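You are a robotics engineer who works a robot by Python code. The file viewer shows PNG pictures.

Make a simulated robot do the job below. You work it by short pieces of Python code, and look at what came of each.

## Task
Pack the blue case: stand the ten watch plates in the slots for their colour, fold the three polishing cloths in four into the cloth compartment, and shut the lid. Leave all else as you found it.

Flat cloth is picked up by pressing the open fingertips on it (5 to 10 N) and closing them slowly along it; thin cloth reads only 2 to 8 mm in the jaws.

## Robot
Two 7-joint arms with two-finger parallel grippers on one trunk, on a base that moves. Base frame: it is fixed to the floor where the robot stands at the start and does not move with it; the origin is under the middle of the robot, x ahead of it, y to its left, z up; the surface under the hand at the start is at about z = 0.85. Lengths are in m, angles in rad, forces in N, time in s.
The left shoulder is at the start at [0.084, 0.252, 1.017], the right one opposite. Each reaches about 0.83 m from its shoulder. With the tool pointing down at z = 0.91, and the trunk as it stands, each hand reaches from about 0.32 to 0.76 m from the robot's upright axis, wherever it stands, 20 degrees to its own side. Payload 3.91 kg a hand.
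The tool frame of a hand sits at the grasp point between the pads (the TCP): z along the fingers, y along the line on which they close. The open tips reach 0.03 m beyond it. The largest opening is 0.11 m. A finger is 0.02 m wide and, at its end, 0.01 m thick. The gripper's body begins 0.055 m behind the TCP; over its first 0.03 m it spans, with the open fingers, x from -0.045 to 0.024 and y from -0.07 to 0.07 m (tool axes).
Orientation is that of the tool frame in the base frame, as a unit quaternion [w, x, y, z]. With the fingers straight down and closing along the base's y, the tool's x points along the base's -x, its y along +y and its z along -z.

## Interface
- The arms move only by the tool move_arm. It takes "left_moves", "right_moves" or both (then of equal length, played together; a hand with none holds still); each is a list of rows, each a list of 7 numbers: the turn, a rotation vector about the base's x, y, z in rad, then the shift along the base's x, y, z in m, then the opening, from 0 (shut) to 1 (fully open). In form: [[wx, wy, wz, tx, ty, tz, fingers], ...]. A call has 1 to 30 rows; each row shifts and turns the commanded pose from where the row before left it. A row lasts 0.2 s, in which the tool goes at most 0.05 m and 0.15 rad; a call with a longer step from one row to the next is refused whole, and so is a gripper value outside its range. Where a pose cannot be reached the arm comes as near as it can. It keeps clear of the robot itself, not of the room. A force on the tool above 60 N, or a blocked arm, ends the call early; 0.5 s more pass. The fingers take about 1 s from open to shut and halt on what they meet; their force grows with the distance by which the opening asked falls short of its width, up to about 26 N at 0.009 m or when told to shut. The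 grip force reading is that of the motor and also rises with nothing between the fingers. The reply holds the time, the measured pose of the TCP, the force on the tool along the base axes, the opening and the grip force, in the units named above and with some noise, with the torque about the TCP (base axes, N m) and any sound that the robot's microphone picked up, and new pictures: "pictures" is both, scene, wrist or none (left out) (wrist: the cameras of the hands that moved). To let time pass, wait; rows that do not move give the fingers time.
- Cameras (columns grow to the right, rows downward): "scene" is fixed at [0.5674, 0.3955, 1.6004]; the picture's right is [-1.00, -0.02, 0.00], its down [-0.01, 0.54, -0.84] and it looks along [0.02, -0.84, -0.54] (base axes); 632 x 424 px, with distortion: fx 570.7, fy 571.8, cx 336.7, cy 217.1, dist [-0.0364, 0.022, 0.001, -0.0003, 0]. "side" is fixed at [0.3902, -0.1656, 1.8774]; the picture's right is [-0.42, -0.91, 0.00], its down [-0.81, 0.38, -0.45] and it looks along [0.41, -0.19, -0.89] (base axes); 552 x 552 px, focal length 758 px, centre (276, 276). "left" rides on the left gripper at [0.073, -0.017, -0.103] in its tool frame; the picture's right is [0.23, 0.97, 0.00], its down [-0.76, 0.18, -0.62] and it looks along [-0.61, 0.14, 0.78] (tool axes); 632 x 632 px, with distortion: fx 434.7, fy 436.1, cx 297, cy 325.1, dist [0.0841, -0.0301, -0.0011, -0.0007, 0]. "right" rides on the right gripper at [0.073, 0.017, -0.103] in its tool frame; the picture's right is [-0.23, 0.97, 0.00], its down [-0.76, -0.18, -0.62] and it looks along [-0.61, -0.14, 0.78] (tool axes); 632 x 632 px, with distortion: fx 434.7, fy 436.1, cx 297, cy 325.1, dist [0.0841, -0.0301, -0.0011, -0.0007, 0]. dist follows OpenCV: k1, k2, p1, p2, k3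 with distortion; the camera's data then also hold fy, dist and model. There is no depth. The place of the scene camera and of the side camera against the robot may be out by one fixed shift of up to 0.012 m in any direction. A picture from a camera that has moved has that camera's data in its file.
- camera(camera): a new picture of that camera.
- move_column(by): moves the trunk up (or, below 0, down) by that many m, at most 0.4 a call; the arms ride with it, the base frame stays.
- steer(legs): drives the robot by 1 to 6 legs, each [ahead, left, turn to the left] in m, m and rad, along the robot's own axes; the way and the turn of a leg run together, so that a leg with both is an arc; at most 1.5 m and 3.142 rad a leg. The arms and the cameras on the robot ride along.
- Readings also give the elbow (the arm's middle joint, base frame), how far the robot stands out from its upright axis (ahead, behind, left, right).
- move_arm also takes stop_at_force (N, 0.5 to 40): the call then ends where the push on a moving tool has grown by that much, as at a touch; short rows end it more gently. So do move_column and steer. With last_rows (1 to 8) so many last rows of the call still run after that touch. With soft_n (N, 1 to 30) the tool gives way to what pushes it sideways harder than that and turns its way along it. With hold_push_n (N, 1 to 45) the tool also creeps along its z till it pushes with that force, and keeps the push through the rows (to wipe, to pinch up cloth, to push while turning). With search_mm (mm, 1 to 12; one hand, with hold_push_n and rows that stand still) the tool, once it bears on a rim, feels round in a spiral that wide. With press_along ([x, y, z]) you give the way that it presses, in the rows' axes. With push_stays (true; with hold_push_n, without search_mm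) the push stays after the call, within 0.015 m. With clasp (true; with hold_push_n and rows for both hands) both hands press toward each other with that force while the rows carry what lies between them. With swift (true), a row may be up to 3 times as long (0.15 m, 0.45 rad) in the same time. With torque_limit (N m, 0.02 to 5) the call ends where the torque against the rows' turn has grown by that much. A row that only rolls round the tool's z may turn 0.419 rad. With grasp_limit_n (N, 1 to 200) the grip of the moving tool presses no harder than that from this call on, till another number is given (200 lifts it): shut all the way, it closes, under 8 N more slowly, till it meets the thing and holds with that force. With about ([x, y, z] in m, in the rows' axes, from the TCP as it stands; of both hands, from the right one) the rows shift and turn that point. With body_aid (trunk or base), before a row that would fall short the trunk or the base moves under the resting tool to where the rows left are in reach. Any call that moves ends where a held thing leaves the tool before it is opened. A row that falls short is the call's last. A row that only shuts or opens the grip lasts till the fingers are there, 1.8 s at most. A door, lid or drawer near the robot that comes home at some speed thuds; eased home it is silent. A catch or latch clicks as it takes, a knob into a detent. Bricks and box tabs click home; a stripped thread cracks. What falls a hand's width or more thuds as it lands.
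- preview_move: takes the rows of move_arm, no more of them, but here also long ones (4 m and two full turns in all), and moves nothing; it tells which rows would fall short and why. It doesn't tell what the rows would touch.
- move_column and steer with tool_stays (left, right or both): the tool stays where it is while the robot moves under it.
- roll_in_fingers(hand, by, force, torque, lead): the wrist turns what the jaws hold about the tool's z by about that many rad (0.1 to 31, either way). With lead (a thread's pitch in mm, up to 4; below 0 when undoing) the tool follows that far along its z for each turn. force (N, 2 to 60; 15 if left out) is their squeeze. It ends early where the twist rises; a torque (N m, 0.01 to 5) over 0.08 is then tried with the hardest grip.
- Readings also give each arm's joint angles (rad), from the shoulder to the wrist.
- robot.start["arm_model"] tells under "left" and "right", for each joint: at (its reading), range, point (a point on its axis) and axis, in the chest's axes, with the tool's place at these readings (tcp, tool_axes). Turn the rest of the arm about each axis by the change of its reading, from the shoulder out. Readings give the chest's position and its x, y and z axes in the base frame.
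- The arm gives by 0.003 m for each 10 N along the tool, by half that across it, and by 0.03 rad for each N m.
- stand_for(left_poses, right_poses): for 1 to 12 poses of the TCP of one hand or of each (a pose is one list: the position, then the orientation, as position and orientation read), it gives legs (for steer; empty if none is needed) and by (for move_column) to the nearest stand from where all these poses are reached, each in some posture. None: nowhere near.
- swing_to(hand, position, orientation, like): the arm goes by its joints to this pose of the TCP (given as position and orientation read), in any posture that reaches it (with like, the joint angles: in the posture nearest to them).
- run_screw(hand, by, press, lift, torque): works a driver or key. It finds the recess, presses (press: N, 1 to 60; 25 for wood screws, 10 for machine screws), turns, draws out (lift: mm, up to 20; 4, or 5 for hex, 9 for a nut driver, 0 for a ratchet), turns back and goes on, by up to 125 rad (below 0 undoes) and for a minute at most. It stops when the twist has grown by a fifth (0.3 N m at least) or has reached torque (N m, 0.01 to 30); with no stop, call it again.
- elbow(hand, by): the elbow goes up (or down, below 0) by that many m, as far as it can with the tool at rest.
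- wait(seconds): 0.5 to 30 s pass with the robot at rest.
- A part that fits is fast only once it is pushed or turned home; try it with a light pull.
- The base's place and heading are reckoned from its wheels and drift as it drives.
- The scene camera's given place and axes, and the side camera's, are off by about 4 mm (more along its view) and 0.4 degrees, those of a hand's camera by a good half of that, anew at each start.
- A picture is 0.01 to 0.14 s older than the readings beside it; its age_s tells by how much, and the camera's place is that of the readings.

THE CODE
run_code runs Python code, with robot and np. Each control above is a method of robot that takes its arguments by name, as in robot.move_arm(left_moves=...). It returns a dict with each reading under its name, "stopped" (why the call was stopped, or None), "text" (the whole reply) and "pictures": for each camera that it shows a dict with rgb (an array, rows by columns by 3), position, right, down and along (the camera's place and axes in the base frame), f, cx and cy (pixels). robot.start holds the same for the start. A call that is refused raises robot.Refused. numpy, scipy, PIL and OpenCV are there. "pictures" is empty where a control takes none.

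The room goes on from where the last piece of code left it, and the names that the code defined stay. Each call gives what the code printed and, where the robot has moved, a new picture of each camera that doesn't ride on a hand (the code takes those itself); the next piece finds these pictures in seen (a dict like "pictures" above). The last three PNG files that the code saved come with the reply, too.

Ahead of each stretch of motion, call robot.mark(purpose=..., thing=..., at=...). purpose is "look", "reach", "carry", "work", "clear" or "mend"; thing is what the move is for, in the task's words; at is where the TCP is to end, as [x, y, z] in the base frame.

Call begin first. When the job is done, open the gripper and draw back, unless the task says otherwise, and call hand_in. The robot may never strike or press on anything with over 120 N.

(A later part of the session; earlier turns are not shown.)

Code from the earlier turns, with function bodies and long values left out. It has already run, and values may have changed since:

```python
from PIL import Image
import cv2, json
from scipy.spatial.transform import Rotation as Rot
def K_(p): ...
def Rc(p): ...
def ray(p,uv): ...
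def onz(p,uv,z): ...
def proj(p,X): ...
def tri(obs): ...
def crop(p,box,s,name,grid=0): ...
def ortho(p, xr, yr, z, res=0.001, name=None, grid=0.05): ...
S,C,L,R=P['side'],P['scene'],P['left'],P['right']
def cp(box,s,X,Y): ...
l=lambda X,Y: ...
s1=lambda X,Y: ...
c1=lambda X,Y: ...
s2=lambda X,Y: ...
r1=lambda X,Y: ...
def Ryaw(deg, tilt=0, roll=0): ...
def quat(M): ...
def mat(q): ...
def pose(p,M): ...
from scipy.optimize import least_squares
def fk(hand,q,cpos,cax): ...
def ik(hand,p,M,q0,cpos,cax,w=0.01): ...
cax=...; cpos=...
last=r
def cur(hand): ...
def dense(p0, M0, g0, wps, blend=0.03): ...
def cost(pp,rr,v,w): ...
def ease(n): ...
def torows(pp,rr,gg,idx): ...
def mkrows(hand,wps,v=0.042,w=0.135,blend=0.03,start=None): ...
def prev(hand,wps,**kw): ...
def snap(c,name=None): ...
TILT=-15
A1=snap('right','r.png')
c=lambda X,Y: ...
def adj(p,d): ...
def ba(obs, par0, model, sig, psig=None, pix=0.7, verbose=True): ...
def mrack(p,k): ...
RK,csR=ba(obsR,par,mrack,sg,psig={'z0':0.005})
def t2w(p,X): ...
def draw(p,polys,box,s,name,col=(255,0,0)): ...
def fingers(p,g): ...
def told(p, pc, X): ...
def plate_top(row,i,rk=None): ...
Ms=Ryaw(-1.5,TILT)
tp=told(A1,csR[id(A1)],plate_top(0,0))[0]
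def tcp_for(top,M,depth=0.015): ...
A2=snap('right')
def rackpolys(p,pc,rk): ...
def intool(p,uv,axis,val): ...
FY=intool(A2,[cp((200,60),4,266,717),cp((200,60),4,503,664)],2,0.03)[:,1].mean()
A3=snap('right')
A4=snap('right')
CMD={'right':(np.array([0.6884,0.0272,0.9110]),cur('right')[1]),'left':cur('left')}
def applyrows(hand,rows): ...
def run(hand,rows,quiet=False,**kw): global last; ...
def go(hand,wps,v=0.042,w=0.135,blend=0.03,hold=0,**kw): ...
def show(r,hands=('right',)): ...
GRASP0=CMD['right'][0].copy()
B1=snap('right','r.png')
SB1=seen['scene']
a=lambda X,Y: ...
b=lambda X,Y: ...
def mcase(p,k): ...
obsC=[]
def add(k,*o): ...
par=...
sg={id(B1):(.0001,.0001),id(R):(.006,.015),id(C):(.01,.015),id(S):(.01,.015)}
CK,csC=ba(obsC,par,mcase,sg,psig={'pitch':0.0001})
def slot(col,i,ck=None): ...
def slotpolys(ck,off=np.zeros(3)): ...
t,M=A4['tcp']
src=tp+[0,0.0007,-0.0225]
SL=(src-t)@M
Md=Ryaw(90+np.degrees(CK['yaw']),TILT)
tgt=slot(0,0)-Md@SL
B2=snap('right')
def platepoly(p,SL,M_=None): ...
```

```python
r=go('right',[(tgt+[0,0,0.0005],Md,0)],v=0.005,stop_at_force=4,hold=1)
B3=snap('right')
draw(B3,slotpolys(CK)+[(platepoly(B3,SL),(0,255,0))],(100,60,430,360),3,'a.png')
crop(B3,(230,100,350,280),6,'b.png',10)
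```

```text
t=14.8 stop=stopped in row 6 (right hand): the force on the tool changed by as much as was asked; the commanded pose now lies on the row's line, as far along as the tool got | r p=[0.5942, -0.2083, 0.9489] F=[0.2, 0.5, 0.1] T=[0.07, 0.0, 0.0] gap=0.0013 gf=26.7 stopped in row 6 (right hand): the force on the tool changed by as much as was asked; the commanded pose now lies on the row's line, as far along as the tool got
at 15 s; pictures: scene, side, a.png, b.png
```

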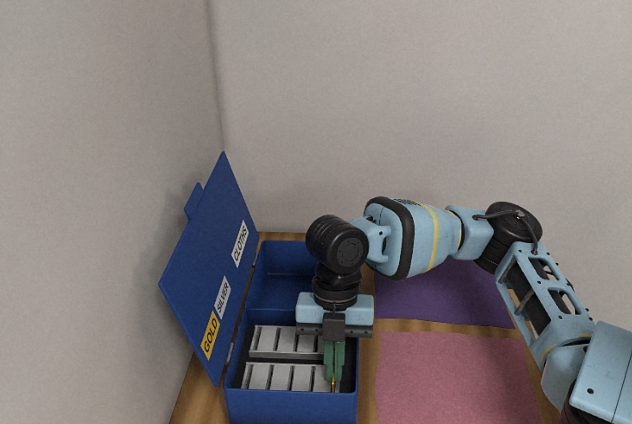

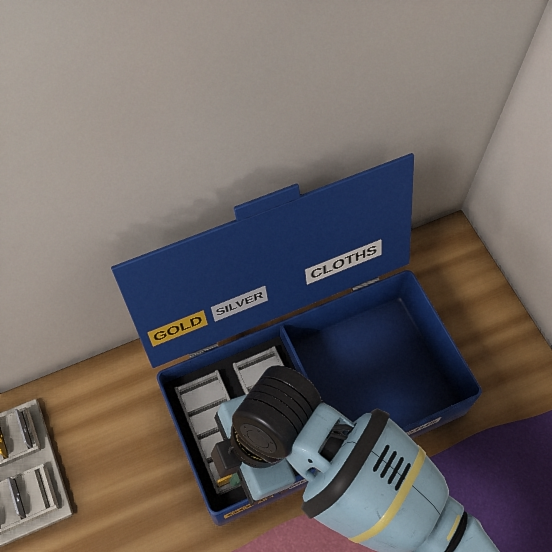

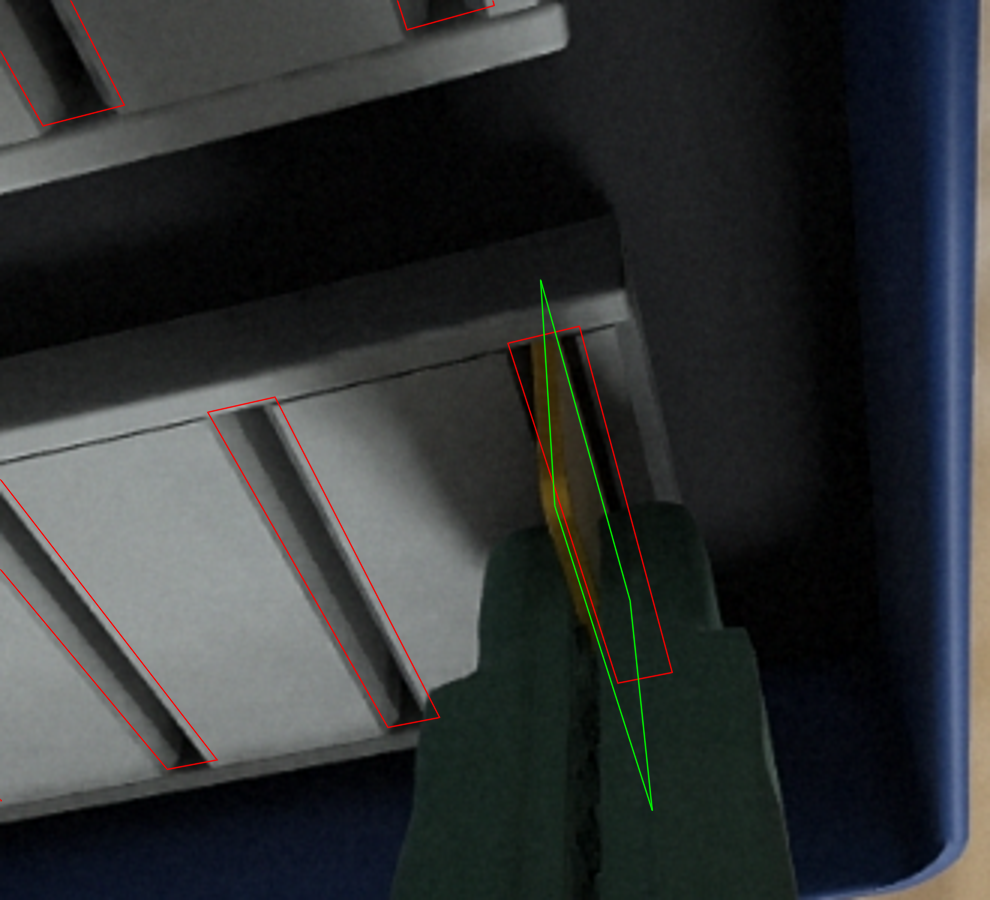

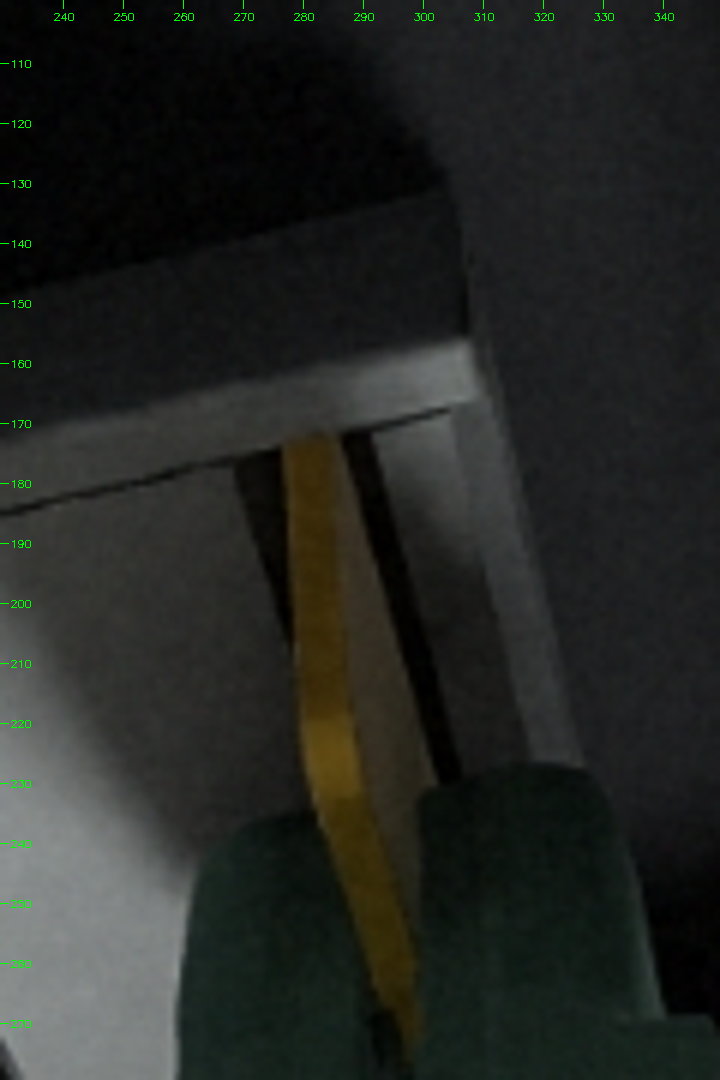

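```python
OP=0.15
OFFS=GRASP0-tp   # tcp at grasp relative to the plate's top
def src_tcp(row,i): return told(A1,csR[id(A1)],plate_top(row,i))[0]+OFFS
def dst_tcp(col,i,M=None):
    M=Md if M is None else M
    return slot(col,i)-M@SL+[0.0002,0,0.001]
def release():
    robot.mark(purpose='clear',thing='watch plate',at=[float(x) for x in CMD['right'][0]+[0,0,0.04]])
    run('right',[[0,0,0,0,0,0,OP]],quiet=True)
def to_src(row,i,name,extra=(0,0,0),first=None):
    p,M=CMD['right']; s=src_tcp(row,i)+extra
    robot.mark(purpose='reach',thing=name+' watch plate',at=[float(x) for x in s])
    up=np.array([min(p[0],0.70),p[1],1.005]) 
    w0=[(p+[0,0,0.022],M,OP)] if p[0]>0.70 else []
    mid=np.array([min((up[0]+s[0])/2,0.70),(up[1]+s[1])/2,1.01])
    go('right',w0+[(up,M,OP),(mid,Ryaw(42,TILT),OP),(s+[0,0,0.055],Ms,OP),(s+[0,0,0.028],Ms,OP)],blend=0.025)
    A=snap('right')
    draw(A,rackpolys(A1,csR[id(A1)],RK),(150,60,480,400),3,'a.png')
    return A
release()
A=to_src(0,1,'silver')
```

```text
t=19.3 stop=None | r p=[0.6897, 0.0595, 0.9394] F=[-0.2, 0.0, 0.1] T=[0.0, -0.03, 0.0] gap=0.0163 gf=0.1
at 19 s; pictures: scene, side, a.png
```

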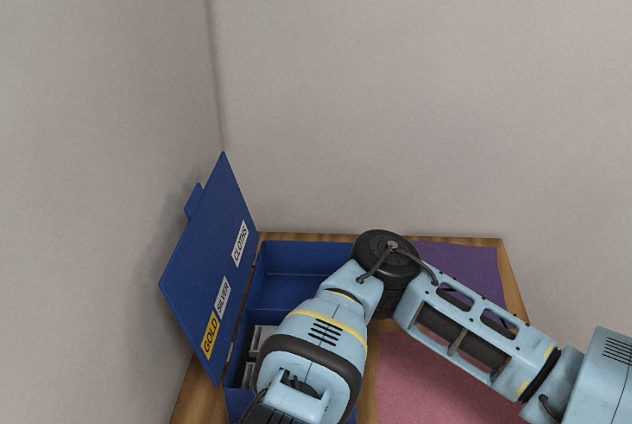

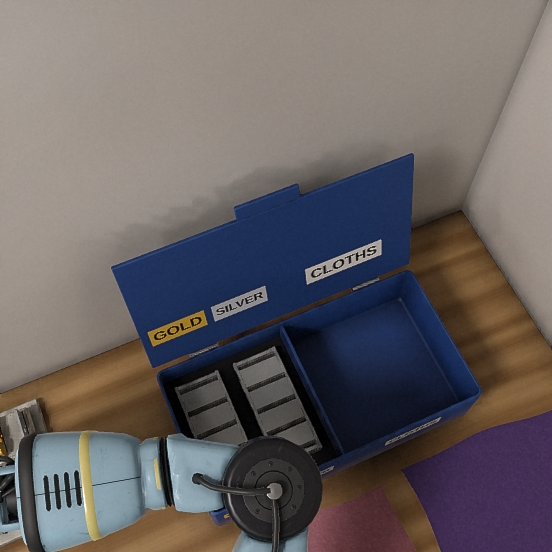

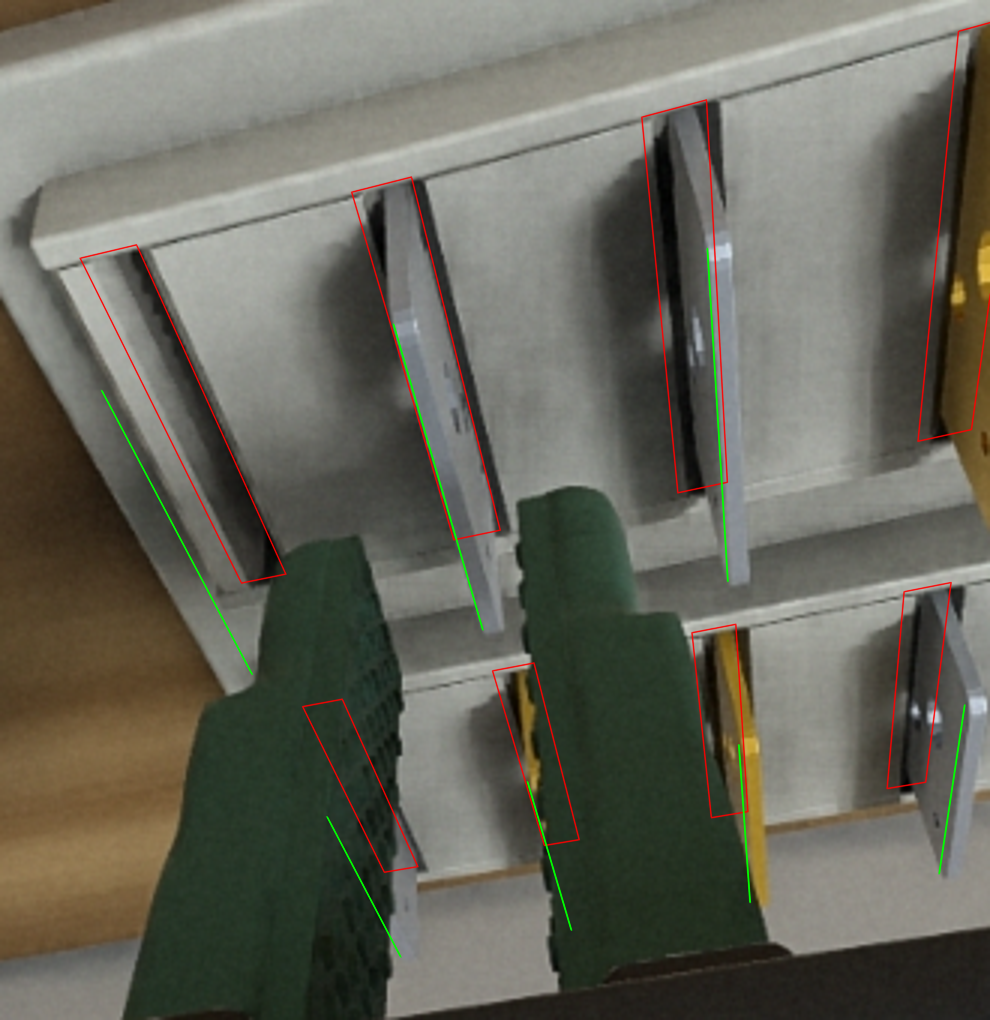

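```python
from scipy.ndimage import map_coordinates, gaussian_filter
def fingermask(p):
    a_=p['rgb'].astype(float); g=gaussian_filter(a_,(1,1,0))
    m=(g[...,1]>g[...,0]*1.18)&(g[...,1]>g[...,2]*1.08)&(g[...,1]>g[...,0]+4)
    m[360:]=True
    return cv2.dilate(m.astype('u1'),np.ones((9,9),'u1'))>0
def edgefit(p,edges,free=(0,1),rng=(9,5,3),off0=np.zeros(3)):
    gray=np.log(gaussian_filter(p['rgb'].astype(float).mean(2),0.7)+12); fm=fingermask(p)
    off=np.array(off0,float)
    for rg in rng:
        rec=[]
        for A_,B_,n3,kind in edges:
            ts=np.linspace(.1,.9,9)[:,None]; X=A_*(1-ts)+B_*ts
            uv=proj(p,X+off); d=uv[-1]-uv[0]; n=np.array([-d[1],d[0]])/np.linalg.norm(d)
            if (proj(p,X[4]+off+np.array(n3)*.001)[0]-uv[4])@n<0: n=-n
            for Xi,u in zip(X,uv):
                if not(12<u[0]<620 and 12<u[1]<620) or fm[int(u[1]),int(u[0])]: continue
                s_=np.arange(-rg-2,rg+2.01,.25); pr=np.mean([map_coordinates(gray,[u[1]+s_*n[1]+k*n[0],u[0]+s_*n[0]-k*n[1]],order=1) for k in(-2,-1,0,1,2)],0)
                sc=(pr[12:-4]-pr[4:-12]) if kind=='step' else (np.minimum(pr[16:],pr[:-16])-pr[8:-8])
                j=sc.argmax()
                if sc[j]>(0.08 if kind=='step' else 0.04): rec.append((Xi,u+n*s_[8+j],n))
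        X=np.array([r_[0] for r_ in rec]);U=np.array([r_[1] for r_ in rec]);N=np.array([r_[2] for r_ in rec])
        def f(x):
            o=off.copy(); o[list(free)]=x*1e-3
            return ((proj(p,X+o)-U)*N).sum(1)
        s=least_squares(f,off[list(free)]*1e3,loss='cauchy',f_scale=1.0 if rg>5 else .5); off[list(free)]=s.x*1e-3
    return off,len(X),float(np.median(np.abs(s.fun)))
def src_edges(row,i):
    T=lambda k: told(A1,csR[id(A1)],mrack(RK,k))[0]
    E=[]
    for j in range(max(i-2,0),min(i+2,5)):
        if j<=i: E.append((T(('s',row,j,-1,1)),T(('s',row,j,1,1)),(0,1,0),'step'))
        else: E.append((T(('s',row,j,-1,1)),T(('s',row,j,-.5,1)),(0,1,0),'step'))
    for j in range(max(i-2,0),min(i+1,4)):
        E.append((T(('s',row,j,-1,1)),T(('s',row,j+1,-1,-1)),(1,0,0),'line'))
    return E
def dst_edges(col,i):
    T=lambda k: np.array(mcase(CK,k)); E=[]
    for j in range(max(i-1,0),min(i+3,5)):
        if j>i: E.append((T(('s',col,j,-1,-1)),T(('s',col,j,-1,1)),(-1,0,0),'step'))
        if j<i: E.append((T(('s',col,j,1,-1)),T(('s',col,j,1,-.4)),(1,0,0),'step'))
        if j==i: E.append((T(('s',col,j,1,-1)),T(('s',col,j,1,-.6)),(1,0,0),'step'));E.append((T(('s',col,j,-1,-1)),T(('s',col,j,-1,0)),(-1,0,0),'step'))
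    for j in range(max(i-2,0),min(i+2,4)):
        E.append((T(('s',col,j,1,-1)),T(('s',col,j+1,-1,-1)),(0,1,0),'line'))
    return E
for nm,p_,i in[('A1',A1,1),('A2',A2,0),('A3',A3,0),('A4',A4,0),('A',A,1)]:
    print(nm,edgefit(p_,src_edges(0,i)),edgefit(p_,src_edges(0,i),free=(0,1,2)))
for nm,p_ in[('B1',B1),('B2',B2),('B3',B3)]:
    print(nm,edgefit(p_,dst_edges(0,0)),edgefit(p_,dst_edges(0,0),free=(0,1,2)))
print(last['right_joint angles'],last['right_elbow'],Rot.from_matrix(cur('right')[1]@Ms.T).as_rotvec(),CMD['right'][0])
```

```text
A1 (array([-0.0001,  0.    ,  0.    ]), 45, 0.02501523313632925) (array([-0.0002,  0.    ,  0.0001]), 45, 0.04171382127784953)
A2 (array([0.0003, 0.0006, 0.    ]), 27, 0.22064270640314304) (array([-0.0001,  0.0006,  0.0007]), 27, 0.05587644112734686)
A3 (array([-0.0005,  0.001 ,  0.    ]), 26, 0.21142280180271517) (array([-0.001 ,  0.001 ,  0.0006]), 26, 0.03904001047132727)
A4 (array([0.0002, 0.0009, 0.    ]), 22, 0.13575139761801275) (array([-0.0005,  0.0008,  0.001 ]), 22, 0.12224324490913849)
A (array([0.0005, 0.0014, 0.    ]), 44, 0.2628188129750504) (array([-0.0009,  0.0012,  0.0027]), 44, 0.35202152736103)
B1 (array([ 0.0015, -0.0001,  0.    ]), 54, 0.7517264609474215) (array([ 0.0022,  0.0017, -0.0038]), 45, 0.061077581750042804)
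B2 (array([0.0016, 0.0005, 0.    ]), 54, 0.6235585575321219) (array([ 0.0004, -0.0003,  0.0014]), 54, 0.24136157543038822)
B3 (array([0.0007, 0.0007, 0.    ]), 52, 0.2631260891646586) (array([ 0.0005, -0.0001,  0.0012]), 52, 0.27323905400533555)
[0.983, 1.848, -0.258, 1.934, 1.607, -1.534, 1.339] [0.5332, -0.228, 1.1061] [ 0.0059  0.0031 -0.0033] [0.6893 0.0602 0.9395]
at 19 s; pictures: none, as the robot has not moved
```

```python
def edgefit(p,edges,free=(0,1),rng=(9,5,3),off0=np.zeros(3)):
    g0=gaussian_filter(p['rgb'].astype(float).mean(2),0.7); gray=np.log(g0+12); fm=fingermask(p)
    off=np.array(off0,float)
    for rg in rng:
        rec=[]
        for A_,B_,n3,kind in edges:
            ts=np.linspace(.1,.9,9)[:,None]; X=A_*(1-ts)+B_*ts
            uv=proj(p,X+off); d=uv[-1]-uv[0]; n=np.array([-d[1],d[0]])/np.linalg.norm(d)
            if (proj(p,X[4]+off+np.array(n3)*.001)[0]-uv[4])@n<0: n=-n
            for Xi,u in zip(X,uv):
                if not(12<u[0]<620 and 12<u[1]<620) or fm[int(u[1]),int(u[0])]: continue
                s_=np.arange(-rg-2,rg+2.01,.25); pr=np.mean([map_coordinates(gray,[u[1]+s_*n[1]+k*n[0],u[0]+s_*n[0]-k*n[1]],order=1) for k in(-2,-1,0,1,2)],0)
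                sc=(pr[12:-4]-pr[4:-12]) if kind!='line' else (np.minimum(pr[16:],pr[:-16])-pr[8:-8])
                j=sc.argmax()
                if kind=='outer':
                    pk=[k for k in range(1,len(sc)-1) if sc[k]>=sc[k-1] and sc[k]>sc[k+1] and sc[k]>0.07]
                    if not pk: continue
                    j=pk[-1]
                if sc[j]>(0.07 if kind!='line' else 0.04): rec.append((Xi,u+n*s_[8+j],n))
        X=np.array([r_[0] for r_ in rec]);U=np.array([r_[1] for r_ in rec]);N=np.array([r_[2] for r_ in rec])
        def f(x):
            o=off.copy(); o[list(free)]=x*1e-3
            return ((proj(p,X+o)-U)*N).sum(1)
        s=least_squares(f,off[list(free)]*1e3,loss='cauchy',f_scale=1.0 if rg>5 else .5); off[list(free)]=s.x*1e-3
    return off,len(X),round(float(np.median(np.abs(s.fun))),2)
def dst_edges(col,i):
    T=lambda k: np.array(mcase(CK,k)); E=[]
    for j in range(max(i-2,0),min(i+3,5)):
        if j>i: E.append((T(('s',col,j,-1,-1)),T(('s',col,j,-1,1)),(-1,0,0),'outer'))
        if j<i: E.append((T(('s',col,j,1,-1)),T(('s',col,j,1,0)),(1,0,0),'outer'))
        if j==i: E.append((T(('s',col,j,1,-1)),T(('s',col,j,1,-.6)),(1,0,0),'outer'));E.append((T(('s',col,j,-1,-1)),T(('s',col,j,-1,0)),(-1,0,0),'outer'))
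    for j in range(max(i-2,0),min(i+2,4)):
        E.append((T(('s',col,j,1,-1)),T(('s',col,j+1,-1,-1)),(0,1,0),'line'))
    return E
for nm,p_ in[('B1',B1),('B2',B2),('B3',B3)]:
    print(nm,edgefit(p_,dst_edges(0,0)),edgefit(p_,dst_edges(0,0),free=(0,1,2)))
def pick(row,i,A,dz=0):
    off,n,e=edgefit(A,src_edges(row,i)); d=off-[0.0002,0.0009,0]; print('src off',d,n,e)
    assert np.abs(d).max()<0.004 and n>15
    go('right',[(src_tcp(row,i)+d+[0,0,dz],Ms,OP)],v=0.02,quiet=True)
    r=run('right',[[0,0,0,0,0,0,0]])
    assert 0.0006<r['right_finger_gap']<0.003
    Ag=snap('right'); o2=edgefit(Ag,src_edges(row,i)); t,M=Ag['tcp']
    s_=told(A1,csR[id(A1)],plate_top(row,i))[0]+[0,0,-0.0225]+o2[0]
    print('at grasp',o2,'slot in tool',(s_-t)@M,'ref',SL)
    crop(Ag,(200,120,400,320),3,'b.png',20)
    return Ag
def carry(col,i,name,M=None,extra=(0,0,0),h=0.020):
    M=Md if M is None else M
    p=CMD['right'][0]; d=dst_tcp(col,i,M)+extra
    robot.mark(purpose='carry',thing=name+' watch plate',at=[float(x) for x in d])
    ax=M@Ms.T@[0,0,1.]
    top=d+ax*0.06; top[0]=min(top[0],0.70)
    mid=np.array([min((p[0]+top[0])/2,0.69),(p[1]+top[1])/2,1.02])
    go('right',[(p+[0,0,0.065],Ms,0),(mid,Ryaw(45,TILT),0),(top,M,0),(d+ax*h,M,0)],blend=0.025,hold=1)
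    print(last['right_joint angles'],last['right_elbow'],Rot.from_matrix(cur('right')[1]@M.T).as_rotvec())
    B=snap('right'); off,n,e=edgefit(B,dst_edges(col,i)); print('dst off',off,n,e)
    draw(B,slotpolys(CK,off)+[(platepoly(B,SL),(0,255,0))],(130,60,460,360),3,'a.png')
    return B,off
Ag=pick(0,1,A)
B,off=carry(1,0,'silver')
```

```text
B1 (array([ 0.0001, -0.0001,  0.    ]), 54, 0.26) (array([-0.0001, -0.001 ,  0.0018]), 54, 0.23)
B2 (array([0.0006, 0.0005, 0.    ]), 53, 0.23) (array([ 0.0004, -0.0003,  0.0015]), 54, 0.23)
B3 (array([0.0007, 0.0007, 0.    ]), 52, 0.29) (array([ 0.0005, -0.0001,  0.0012]), 52, 0.26)
src off [0.0003 0.0005 0.    ] 44 0.26
t=20.8 stop=None | r p=[0.69, 0.0608, 0.9111] F=[0.2, 0.6, -0.3] T=[0.07, 0.0, 0.03] gap=0.0016 gf=25.9
at grasp (array([0.0011, 0.0013, 0.    ]), 38, 0.49) slot in tool [0.0014 0.0012 0.0381] ref [0.0019 0.0007 0.0383]
t=24.5 stop=None | r p=[0.5928, -0.2931, 0.9683] F=[0.2, 0.1, -0.5] T=[0.0, 0.02, 0.01] gap=0.0013 gf=25.5
[2.143, 2.532, -1.168, 1.745, 1.932, -1.857, -1.204] [0.3089, -0.3878, 1.038] [-0.0024 -0.0022 -0.0008]
dst off [0.0014 0.0008 0.    ] 53 0.28
at 25 s; pictures: scene, side, b.png, a.png
```

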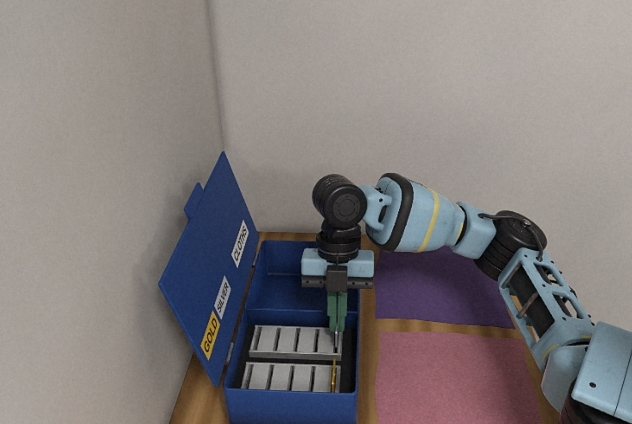

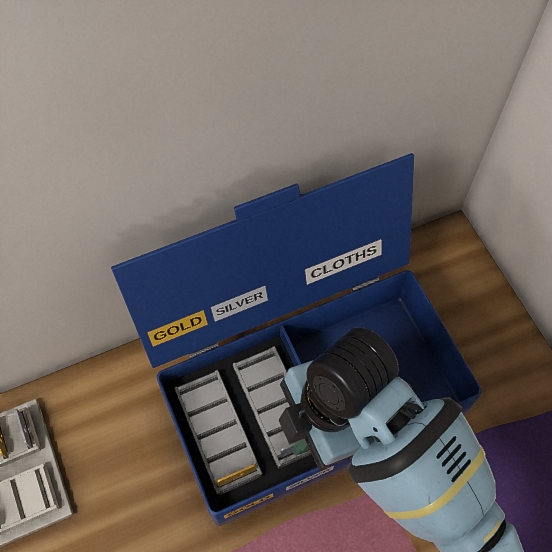

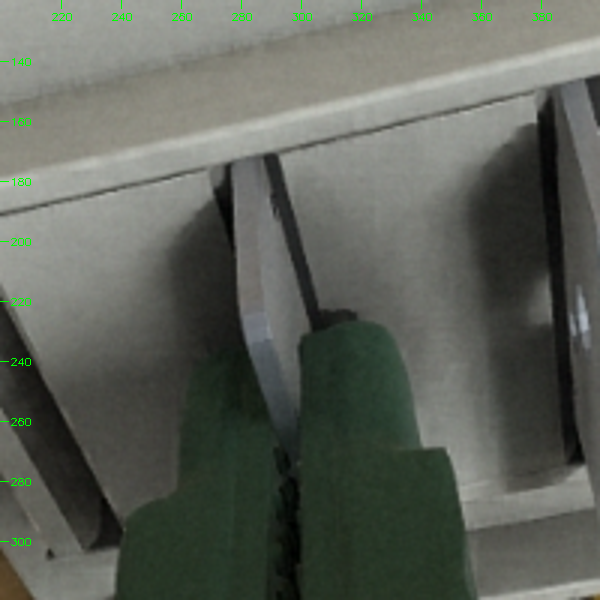

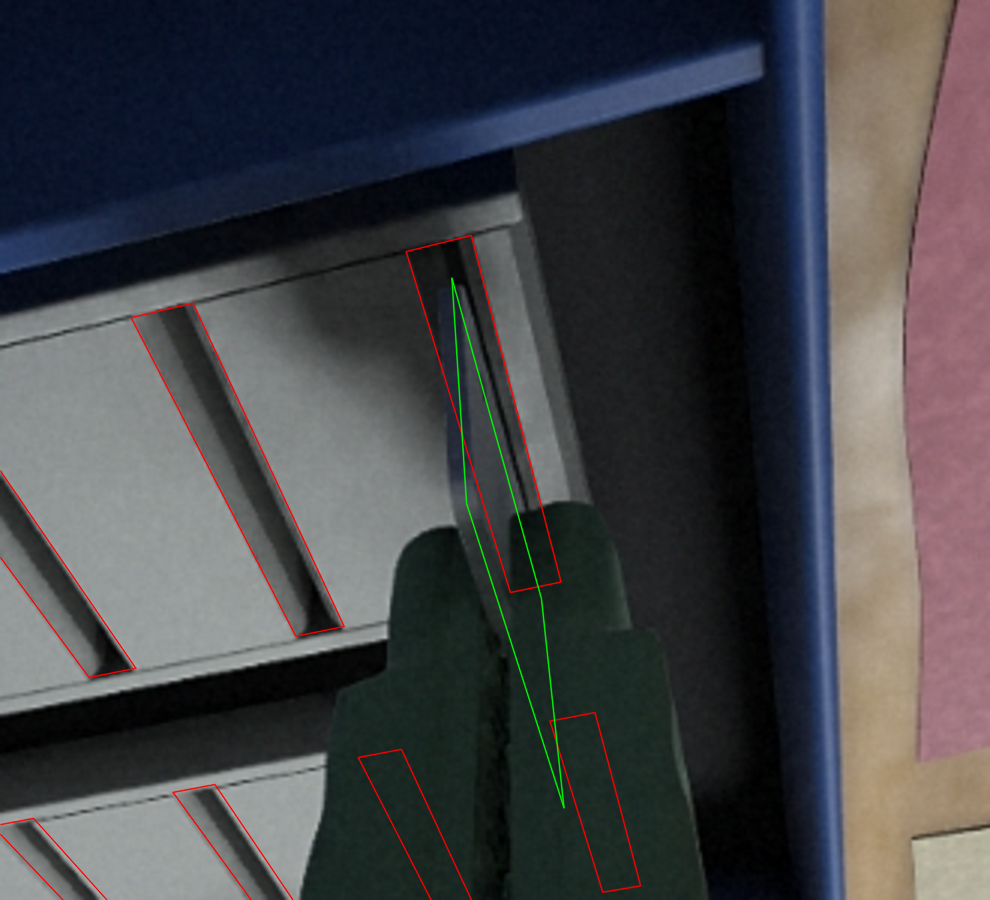

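```python
def insert(col,i,off,M=None,extra=(0,0,0),h=0.0007):
    M=Md if M is None else M
    d=off-[0.0006,0.0006,0]; assert np.abs(d).max()<0.004
    t=dst_tcp(col,i,M)+d+extra; ax=M@Ms.T@[0,0,1.]
    rows=mkrows('right',[(t+ax*0.014,M,0),(t+ax*h,M,0)],v=0.005,blend=0.002,start=CMD['right'])
    r=run('right',rows,stop_at_force=4)
    rem=(cur('right')[0]-t)@ax; print('above seat',round(rem,4))
    Bi=snap('right'); crop(Bi,(200,120,400,320),3,'c.png',20)
    return rem
rem=insert(1,0,off)
assert rem<0.003
release()
A=to_src(0,2,'silver')
print(last['right_joint angles'],last['right_elbow'])
Ag=pick(0,2,A)
B,off=carry(1,1,'silver')
```

```text
t=25.9 stop=None | r p=[0.5943, -0.2914, 0.9499] F=[0.0, 2.4, 0.3] T=[0.15, 0.01, 0.0] gap=0.0013 gf=26.3
above seat 0.0009
t=30.4 stop=None | r p=[0.6906, 0.0929, 0.9392] F=[0.1, -0.1, 0.3] T=[0.0, 0.02, -0.01] gap=0.0163 gf=0.1
[0.616, 1.824, 0.115, 1.887, 1.593, -1.559, 1.388] [0.5492, -0.2, 1.1038]
src off [ 0.0008 -0.0013  0.    ] 63 0.25
t=32.1 stop=None | r p=[0.6913, 0.0919, 0.912] F=[0.2, 0.7, -0.2] T=[0.01, 0.0, 0.01] gap=0.0016 gf=26.5
at grasp (array([ 0.0013, -0.0012,  0.    ]), 55, 0.32) slot in tool [0.0017 0.0004 0.0384] ref [0.0019 0.0007 0.0383]
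t=36.1 stop=None | r p=[0.6259, -0.2928, 0.9682] F=[0.1, 0.0, -0.4] T=[0.0, 0.0, 0.0] gap=0.0013 gf=25.4
[2.108, 2.445, -1.173, 1.635, 1.913, -1.841, -1.234] [0.3381, -0.3821, 1.0448] [-0.0024 -0.0022 -0.0008]
dst off [0.0012 0.0011 0.    ] 70 0.27
at 36 s; pictures: scene, side, c.png, b.png, a.png
```

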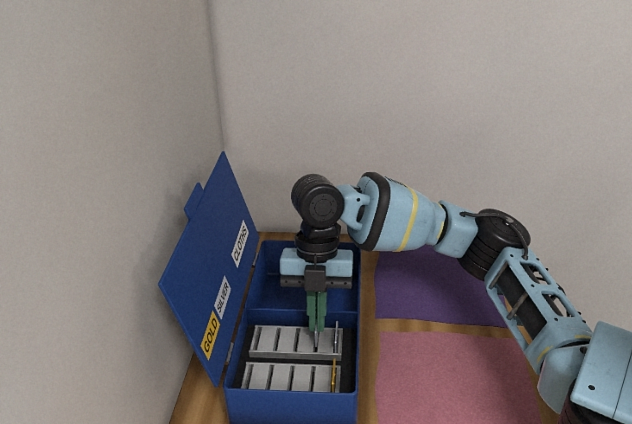

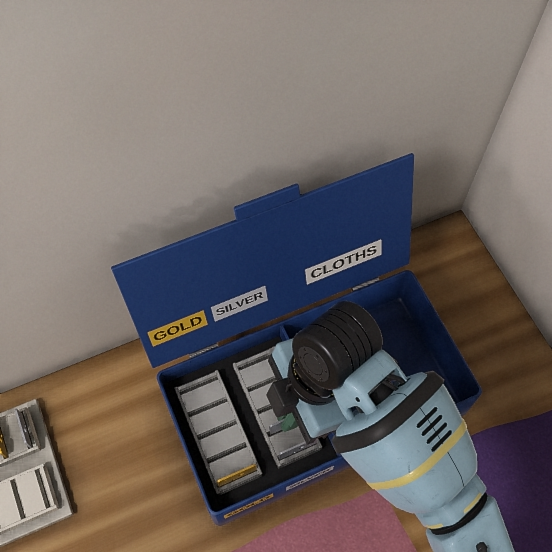

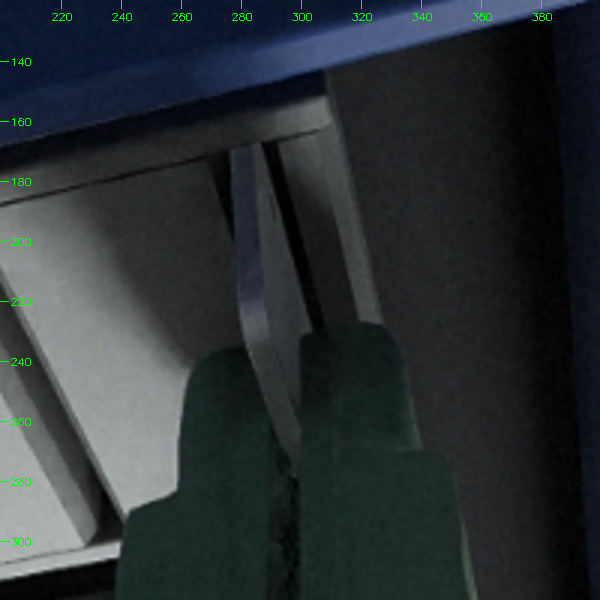

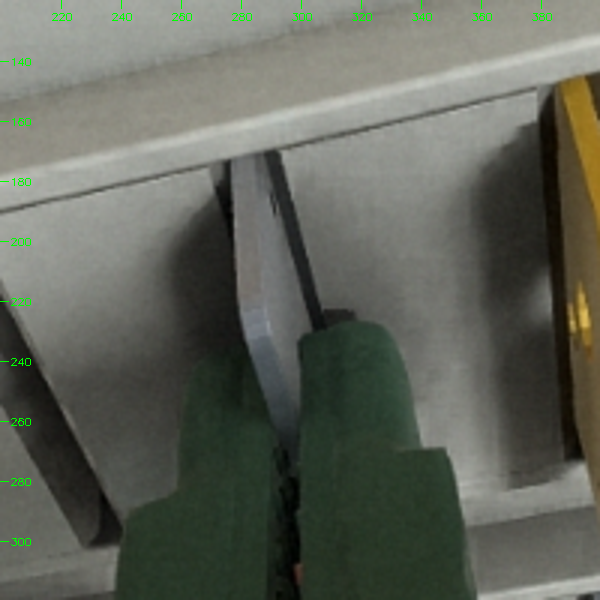

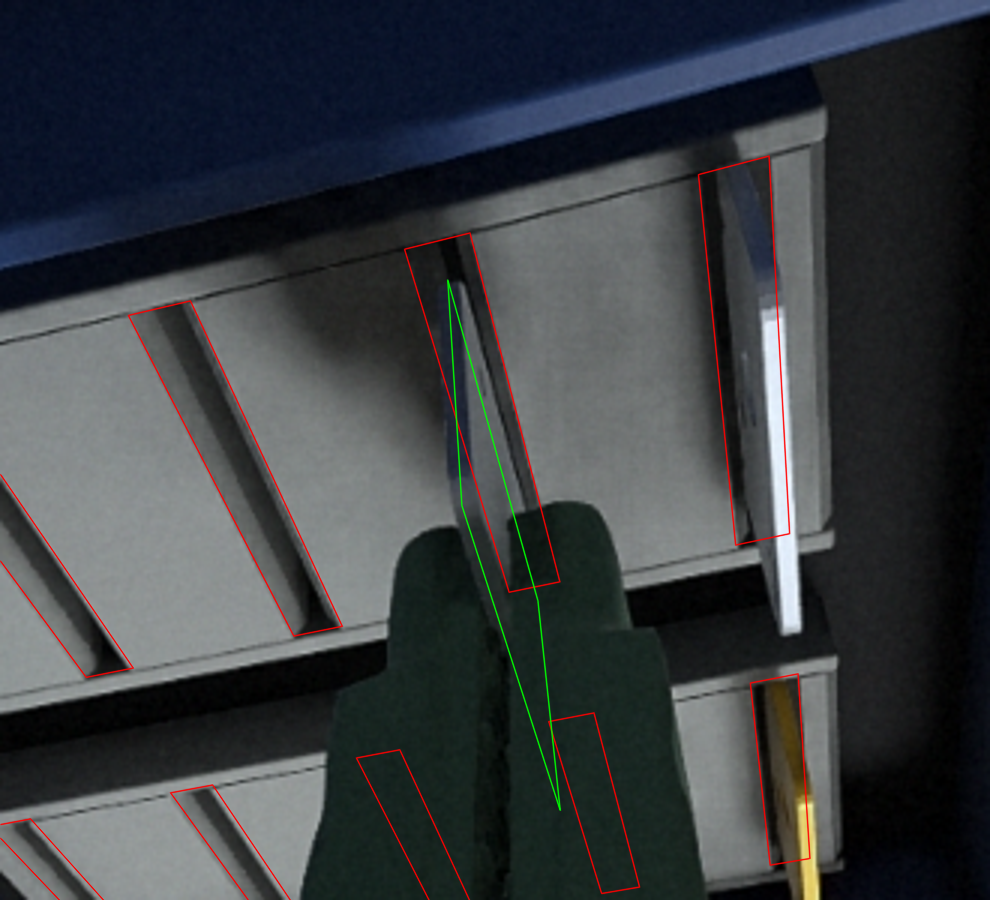

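```python
EX=np.array([0,0.0007,0])
rem=insert(1,1,off,extra=EX)
assert rem<0.003
release()
A=to_src(0,3,'gold')
print(last['right_joint angles'],last['right_elbow'])
Ag=pick(0,3,A)
B,off=carry(0,1,'gold',extra=EX+[0.0005,0.0003,0])
```

```text
t=37.4 stop=None | r p=[0.627, -0.2913, 0.9493] F=[0.1, 0.3, -0.6] T=[0.02, 0.0, 0.01] gap=0.0013 gf=26.0
above seat 0.0003
t=41.7 stop=None | r p=[0.6913, 0.126, 0.9399] F=[0.0, -0.3, -0.1] T=[0.03, 0.0, 0.01] gap=0.0163 gf=0.1
[1.765, 1.37, -0.77, 1.826, 1.316, -1.936, 1.379] [0.5801, -0.15, 1.003]
src off [0.0026 0.0004 0.    ] 51 0.55
t=43.2 stop=None | r p=[0.6942, 0.1266, 0.9124] F=[-0.3, 0.6, 0.0] T=[0.08, 0.02, 0.04] gap=0.0013 gf=26.0
at grasp (array([0.0023, 0.0003, 0.    ]), 56, 2.75) slot in tool [0.0024 0.     0.0381] ref [0.0019 0.0007 0.0383]
t=46.9 stop=None | r p=[0.6278, -0.2079, 0.9681] F=[0.0, 0.1, -0.5] T=[0.0, -0.01, 0.0] gap=0.0013 gf=25.8
[2.094, 2.368, -1.148, 1.822, 1.955, -1.77, -0.974] [0.3632, -0.3741, 1.0469] [-0.005   0.0061  0.0017]
dst off [0.0007 0.0004 0.    ] 67 0.42
at 47 s; pictures: scene, side, c.png, b.png, a.png
```

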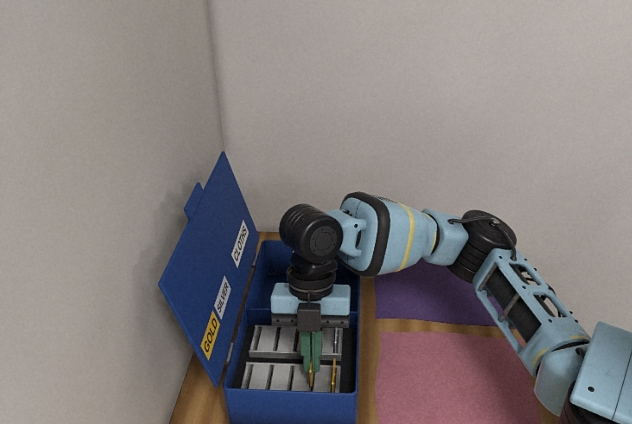

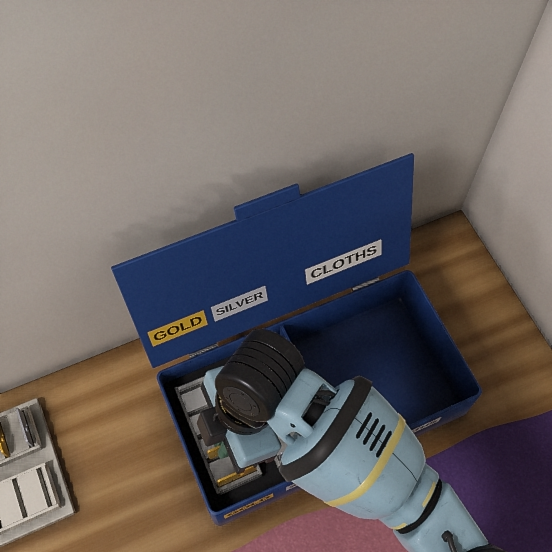

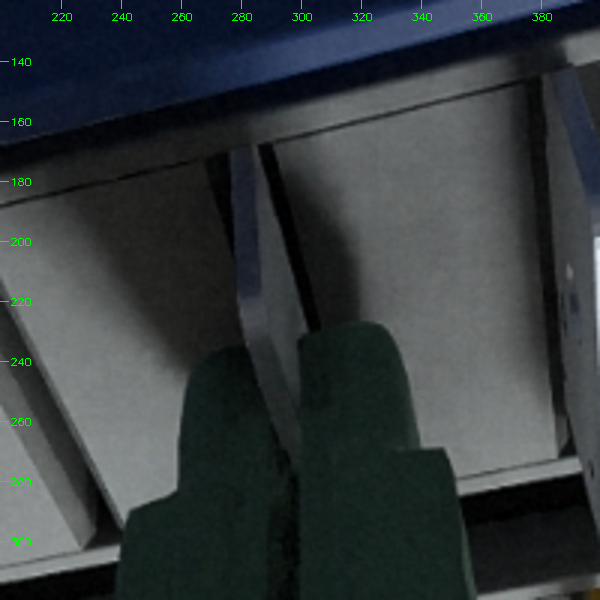

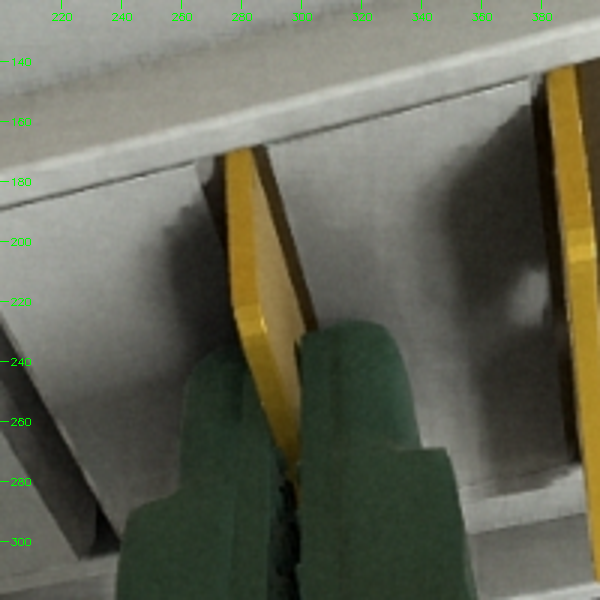

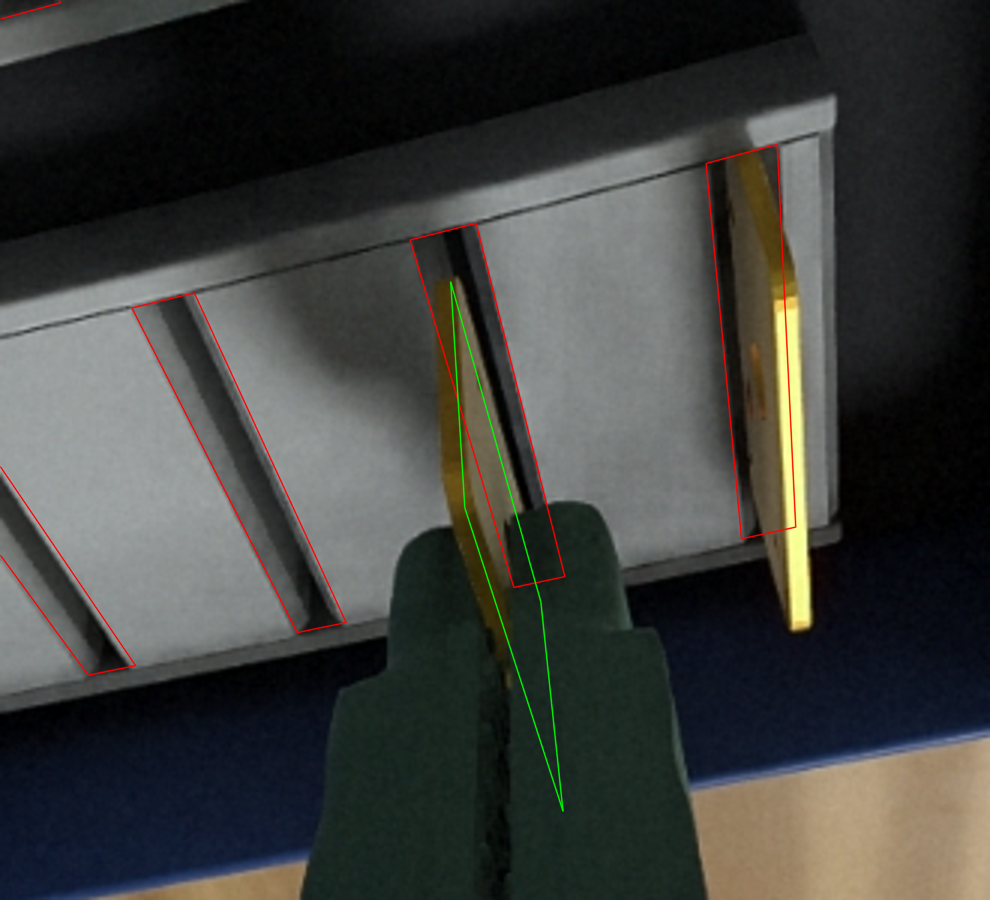

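```python
rem=insert(0,1,off,extra=EX+[0,0.0005,0])
assert rem<0.003
release()
robot.mark(purpose='clear',thing='watch plate',at=[0.627,-0.207,1.05])
r=robot.move_column(by=0.1); last=r; print(r['text'])
CMD['right']=cur('right');CMD['left']=cur('left')
cpos=np.array(r['chest position']);cax=np.array(r['chest axes'])
for row,i in[(0,4),(1,4),(1,0)]:
    prev('right',[((0.66,-0.03,1.03),Ryaw(42,TILT),OP),(src_tcp(row,i)+[0,0,.055],Ms,OP),(src_tcp(row,i),Ms,OP)])
    q,e1,e2=ik('right',src_tcp(row,i),Ms,np.array([0.9,1.85,-.26,1.9,1.6,-1.5,1.3]),cpos,cax);print(q,e1,fk('right',q,cpos,cax)[2][3])
```

```text
t=48.3 stop=stopped in row 4 (right hand): the force on the tool changed by as much as was asked; the commanded pose now lies on the row's line, as far along as the tool got | r p=[0.6275, -0.2074, 0.9585] F=[0.0, 0.5, 0.3] T=[0.02, 0.02, 0.0] gap=0.0013 gf=26.2 stopped in row 4 (right hand): the force on the tool changed by as much as was asked; the commanded pose now lies on the row's line, as far along as the tool got
above seat 0.0095
Traceback (most recent call last):
  File "code26", line 3, in <module>
    assert rem<0.003
           ^^^^^^^^^
AssertionError
at 48 s; pictures: scene, side, c.png
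```

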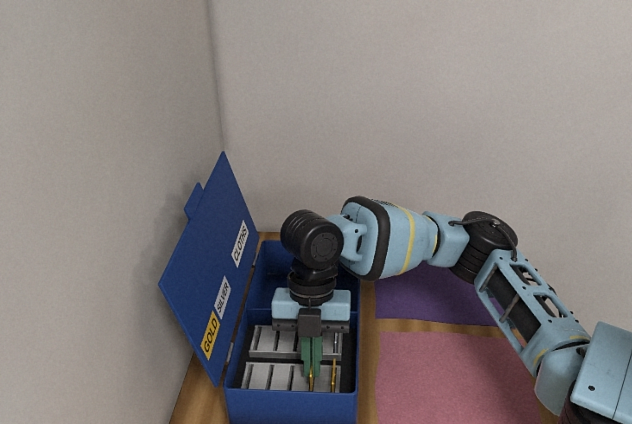

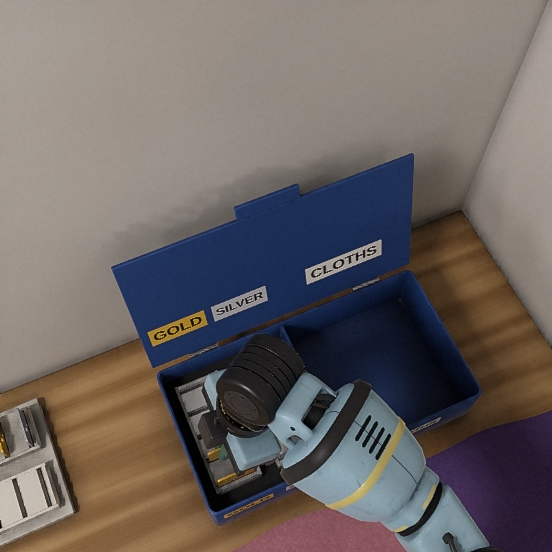

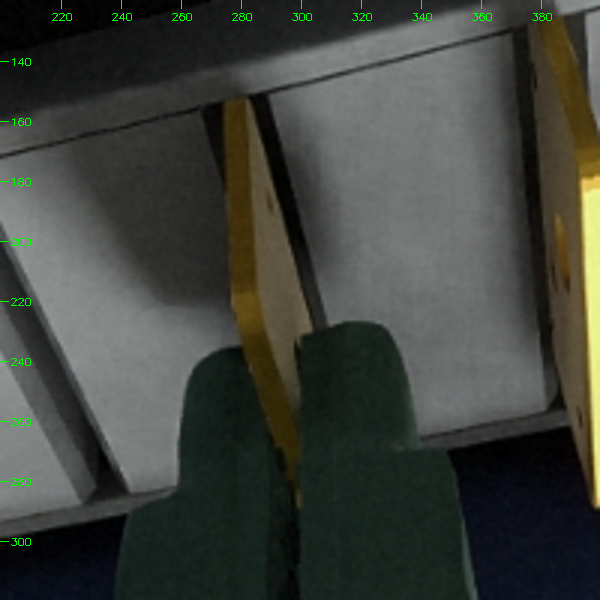

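```python
Bi=snap('right')
print(edgefit(Bi,dst_edges(0,1)),edgefit(Bi,dst_edges(0,1),free=(0,1,2)),dst_tcp(0,1),cur('right')[0],Rot.from_matrix(cur('right')[1]@Md.T).as_rotvec())
def strip(ps,box,s,name,gain=1.0):
    ims=[np.clip(np.array(Image.fromarray(p['rgb']).crop(box).resize(((box[2]-box[0])*s,(box[3]-box[1])*s),Image.BICUBIC)).astype(float)*gain,0,255).astype('u1') for p in ps]
    for im in ims:
        for x in range((box[0]//10+1)*10,box[2],10):
            X=int((x-box[0]+.5)*s); cv2.line(im,(X,0),(X,8),(0,255,0),1); cv2.putText(im,str(x),(X-10,20),0,.35,(0,255,0),1)
        for y in range((box[1]//10+1)*10,box[3],10):
            Y=int((y-box[1]+.5)*s); cv2.line(im,(0,Y),(8,Y),(0,255,0),1); cv2.putText(im,str(y),(10,Y+4),0,.35,(0,255,0),1)
    Image.fromarray(np.hstack(ims)).save(name)
strip([B2,B3,B,Bi],(255,130,320,290),6,'a.png',2.0)
```

```text
(array([0.002 , 0.0011, 0.    ]), 65, 0.29) (array([0.002 , 0.001 , 0.0001]), 65, 0.29) [ 0.6271 -0.2087  0.949 ] [ 0.6275 -0.2074  0.9585] [-0.0022  0.0036 -0.0015]
at 48 s; pictures: a.png
```

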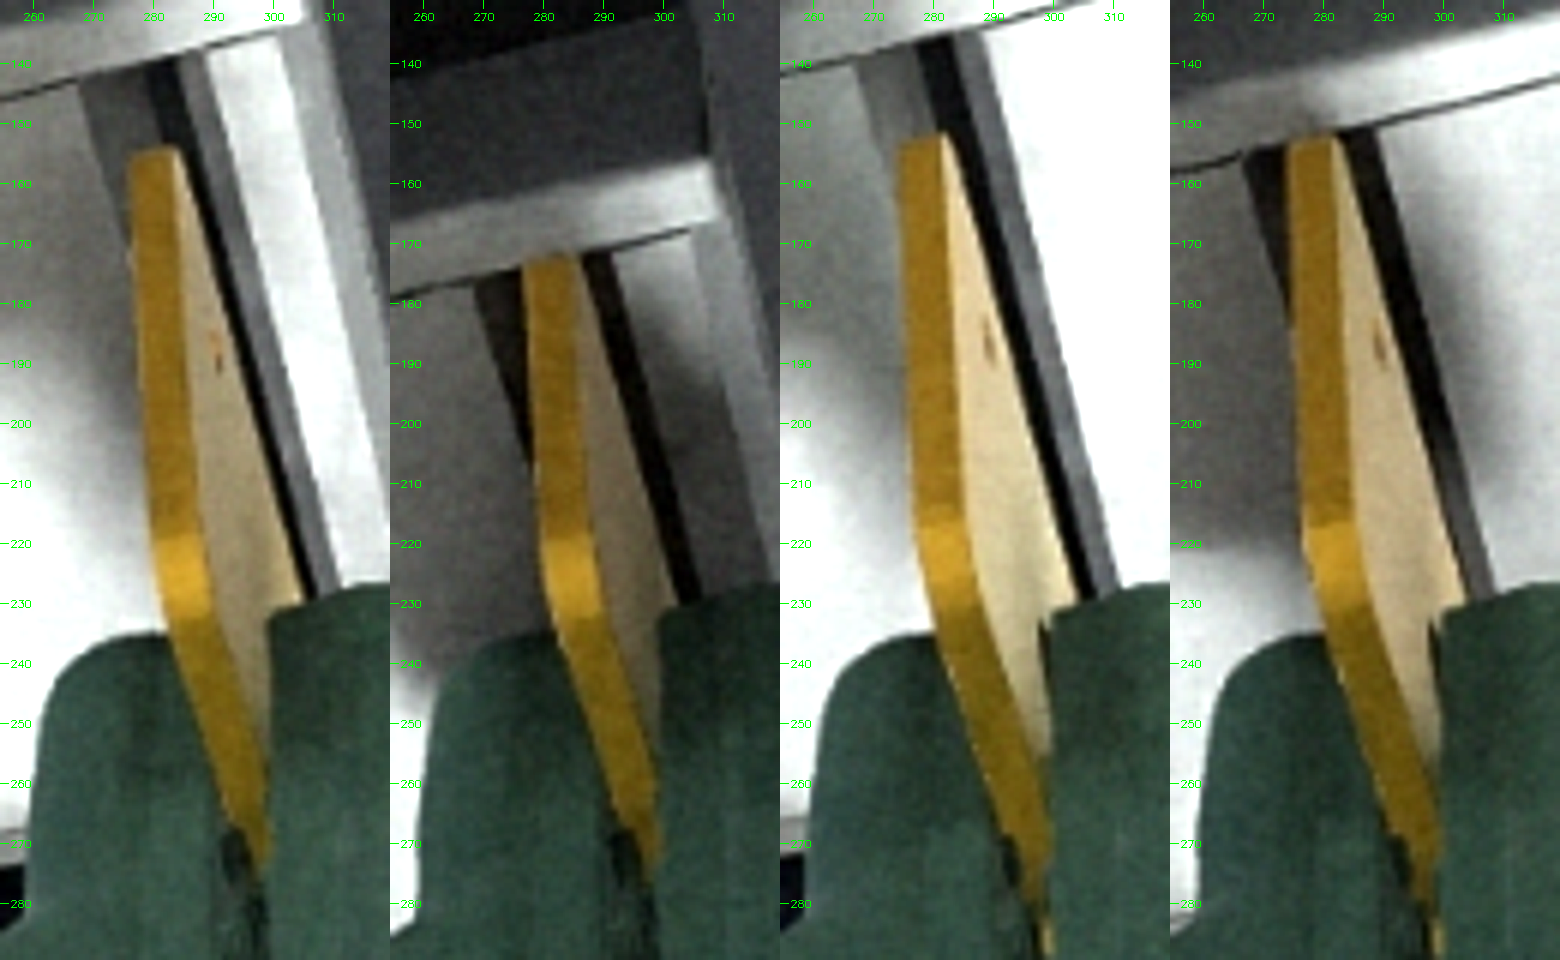

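```python
Mc=Rot.from_rotvec([0,0,-0.025]).as_matrix()@Md
t=dst_tcp(0,1,Mc); t[0]+=0.0010; t[1]=-0.2074
print(t,CMD['right'][0])
rows=mkrows('right',[(t+[0,0,0.0095],Mc,0)],start=CMD['right'])
rows+=[[0,0,0,0,0,-0.0044,0]]*2
r=run('right',rows,stop_at_force=5)
rem=cur('right')[0][2]-t[2];print(rem)
Bi=snap('right'); strip([B3,Bi],(255,130,320,290),6,'a.png',2.0)
```

```text
[ 0.6279 -0.2074  0.949 ] [ 0.6275 -0.2074  0.9585]
t=49.3 stop=None | r p=[0.6276, -0.206, 0.9504] F=[0.1, 3.6, 1.4] T=[0.15, -0.01, 0.05] gap=0.0013 gf=26.0
0.0013590267582358484
at 49 s; pictures: scene, side, a.png
```

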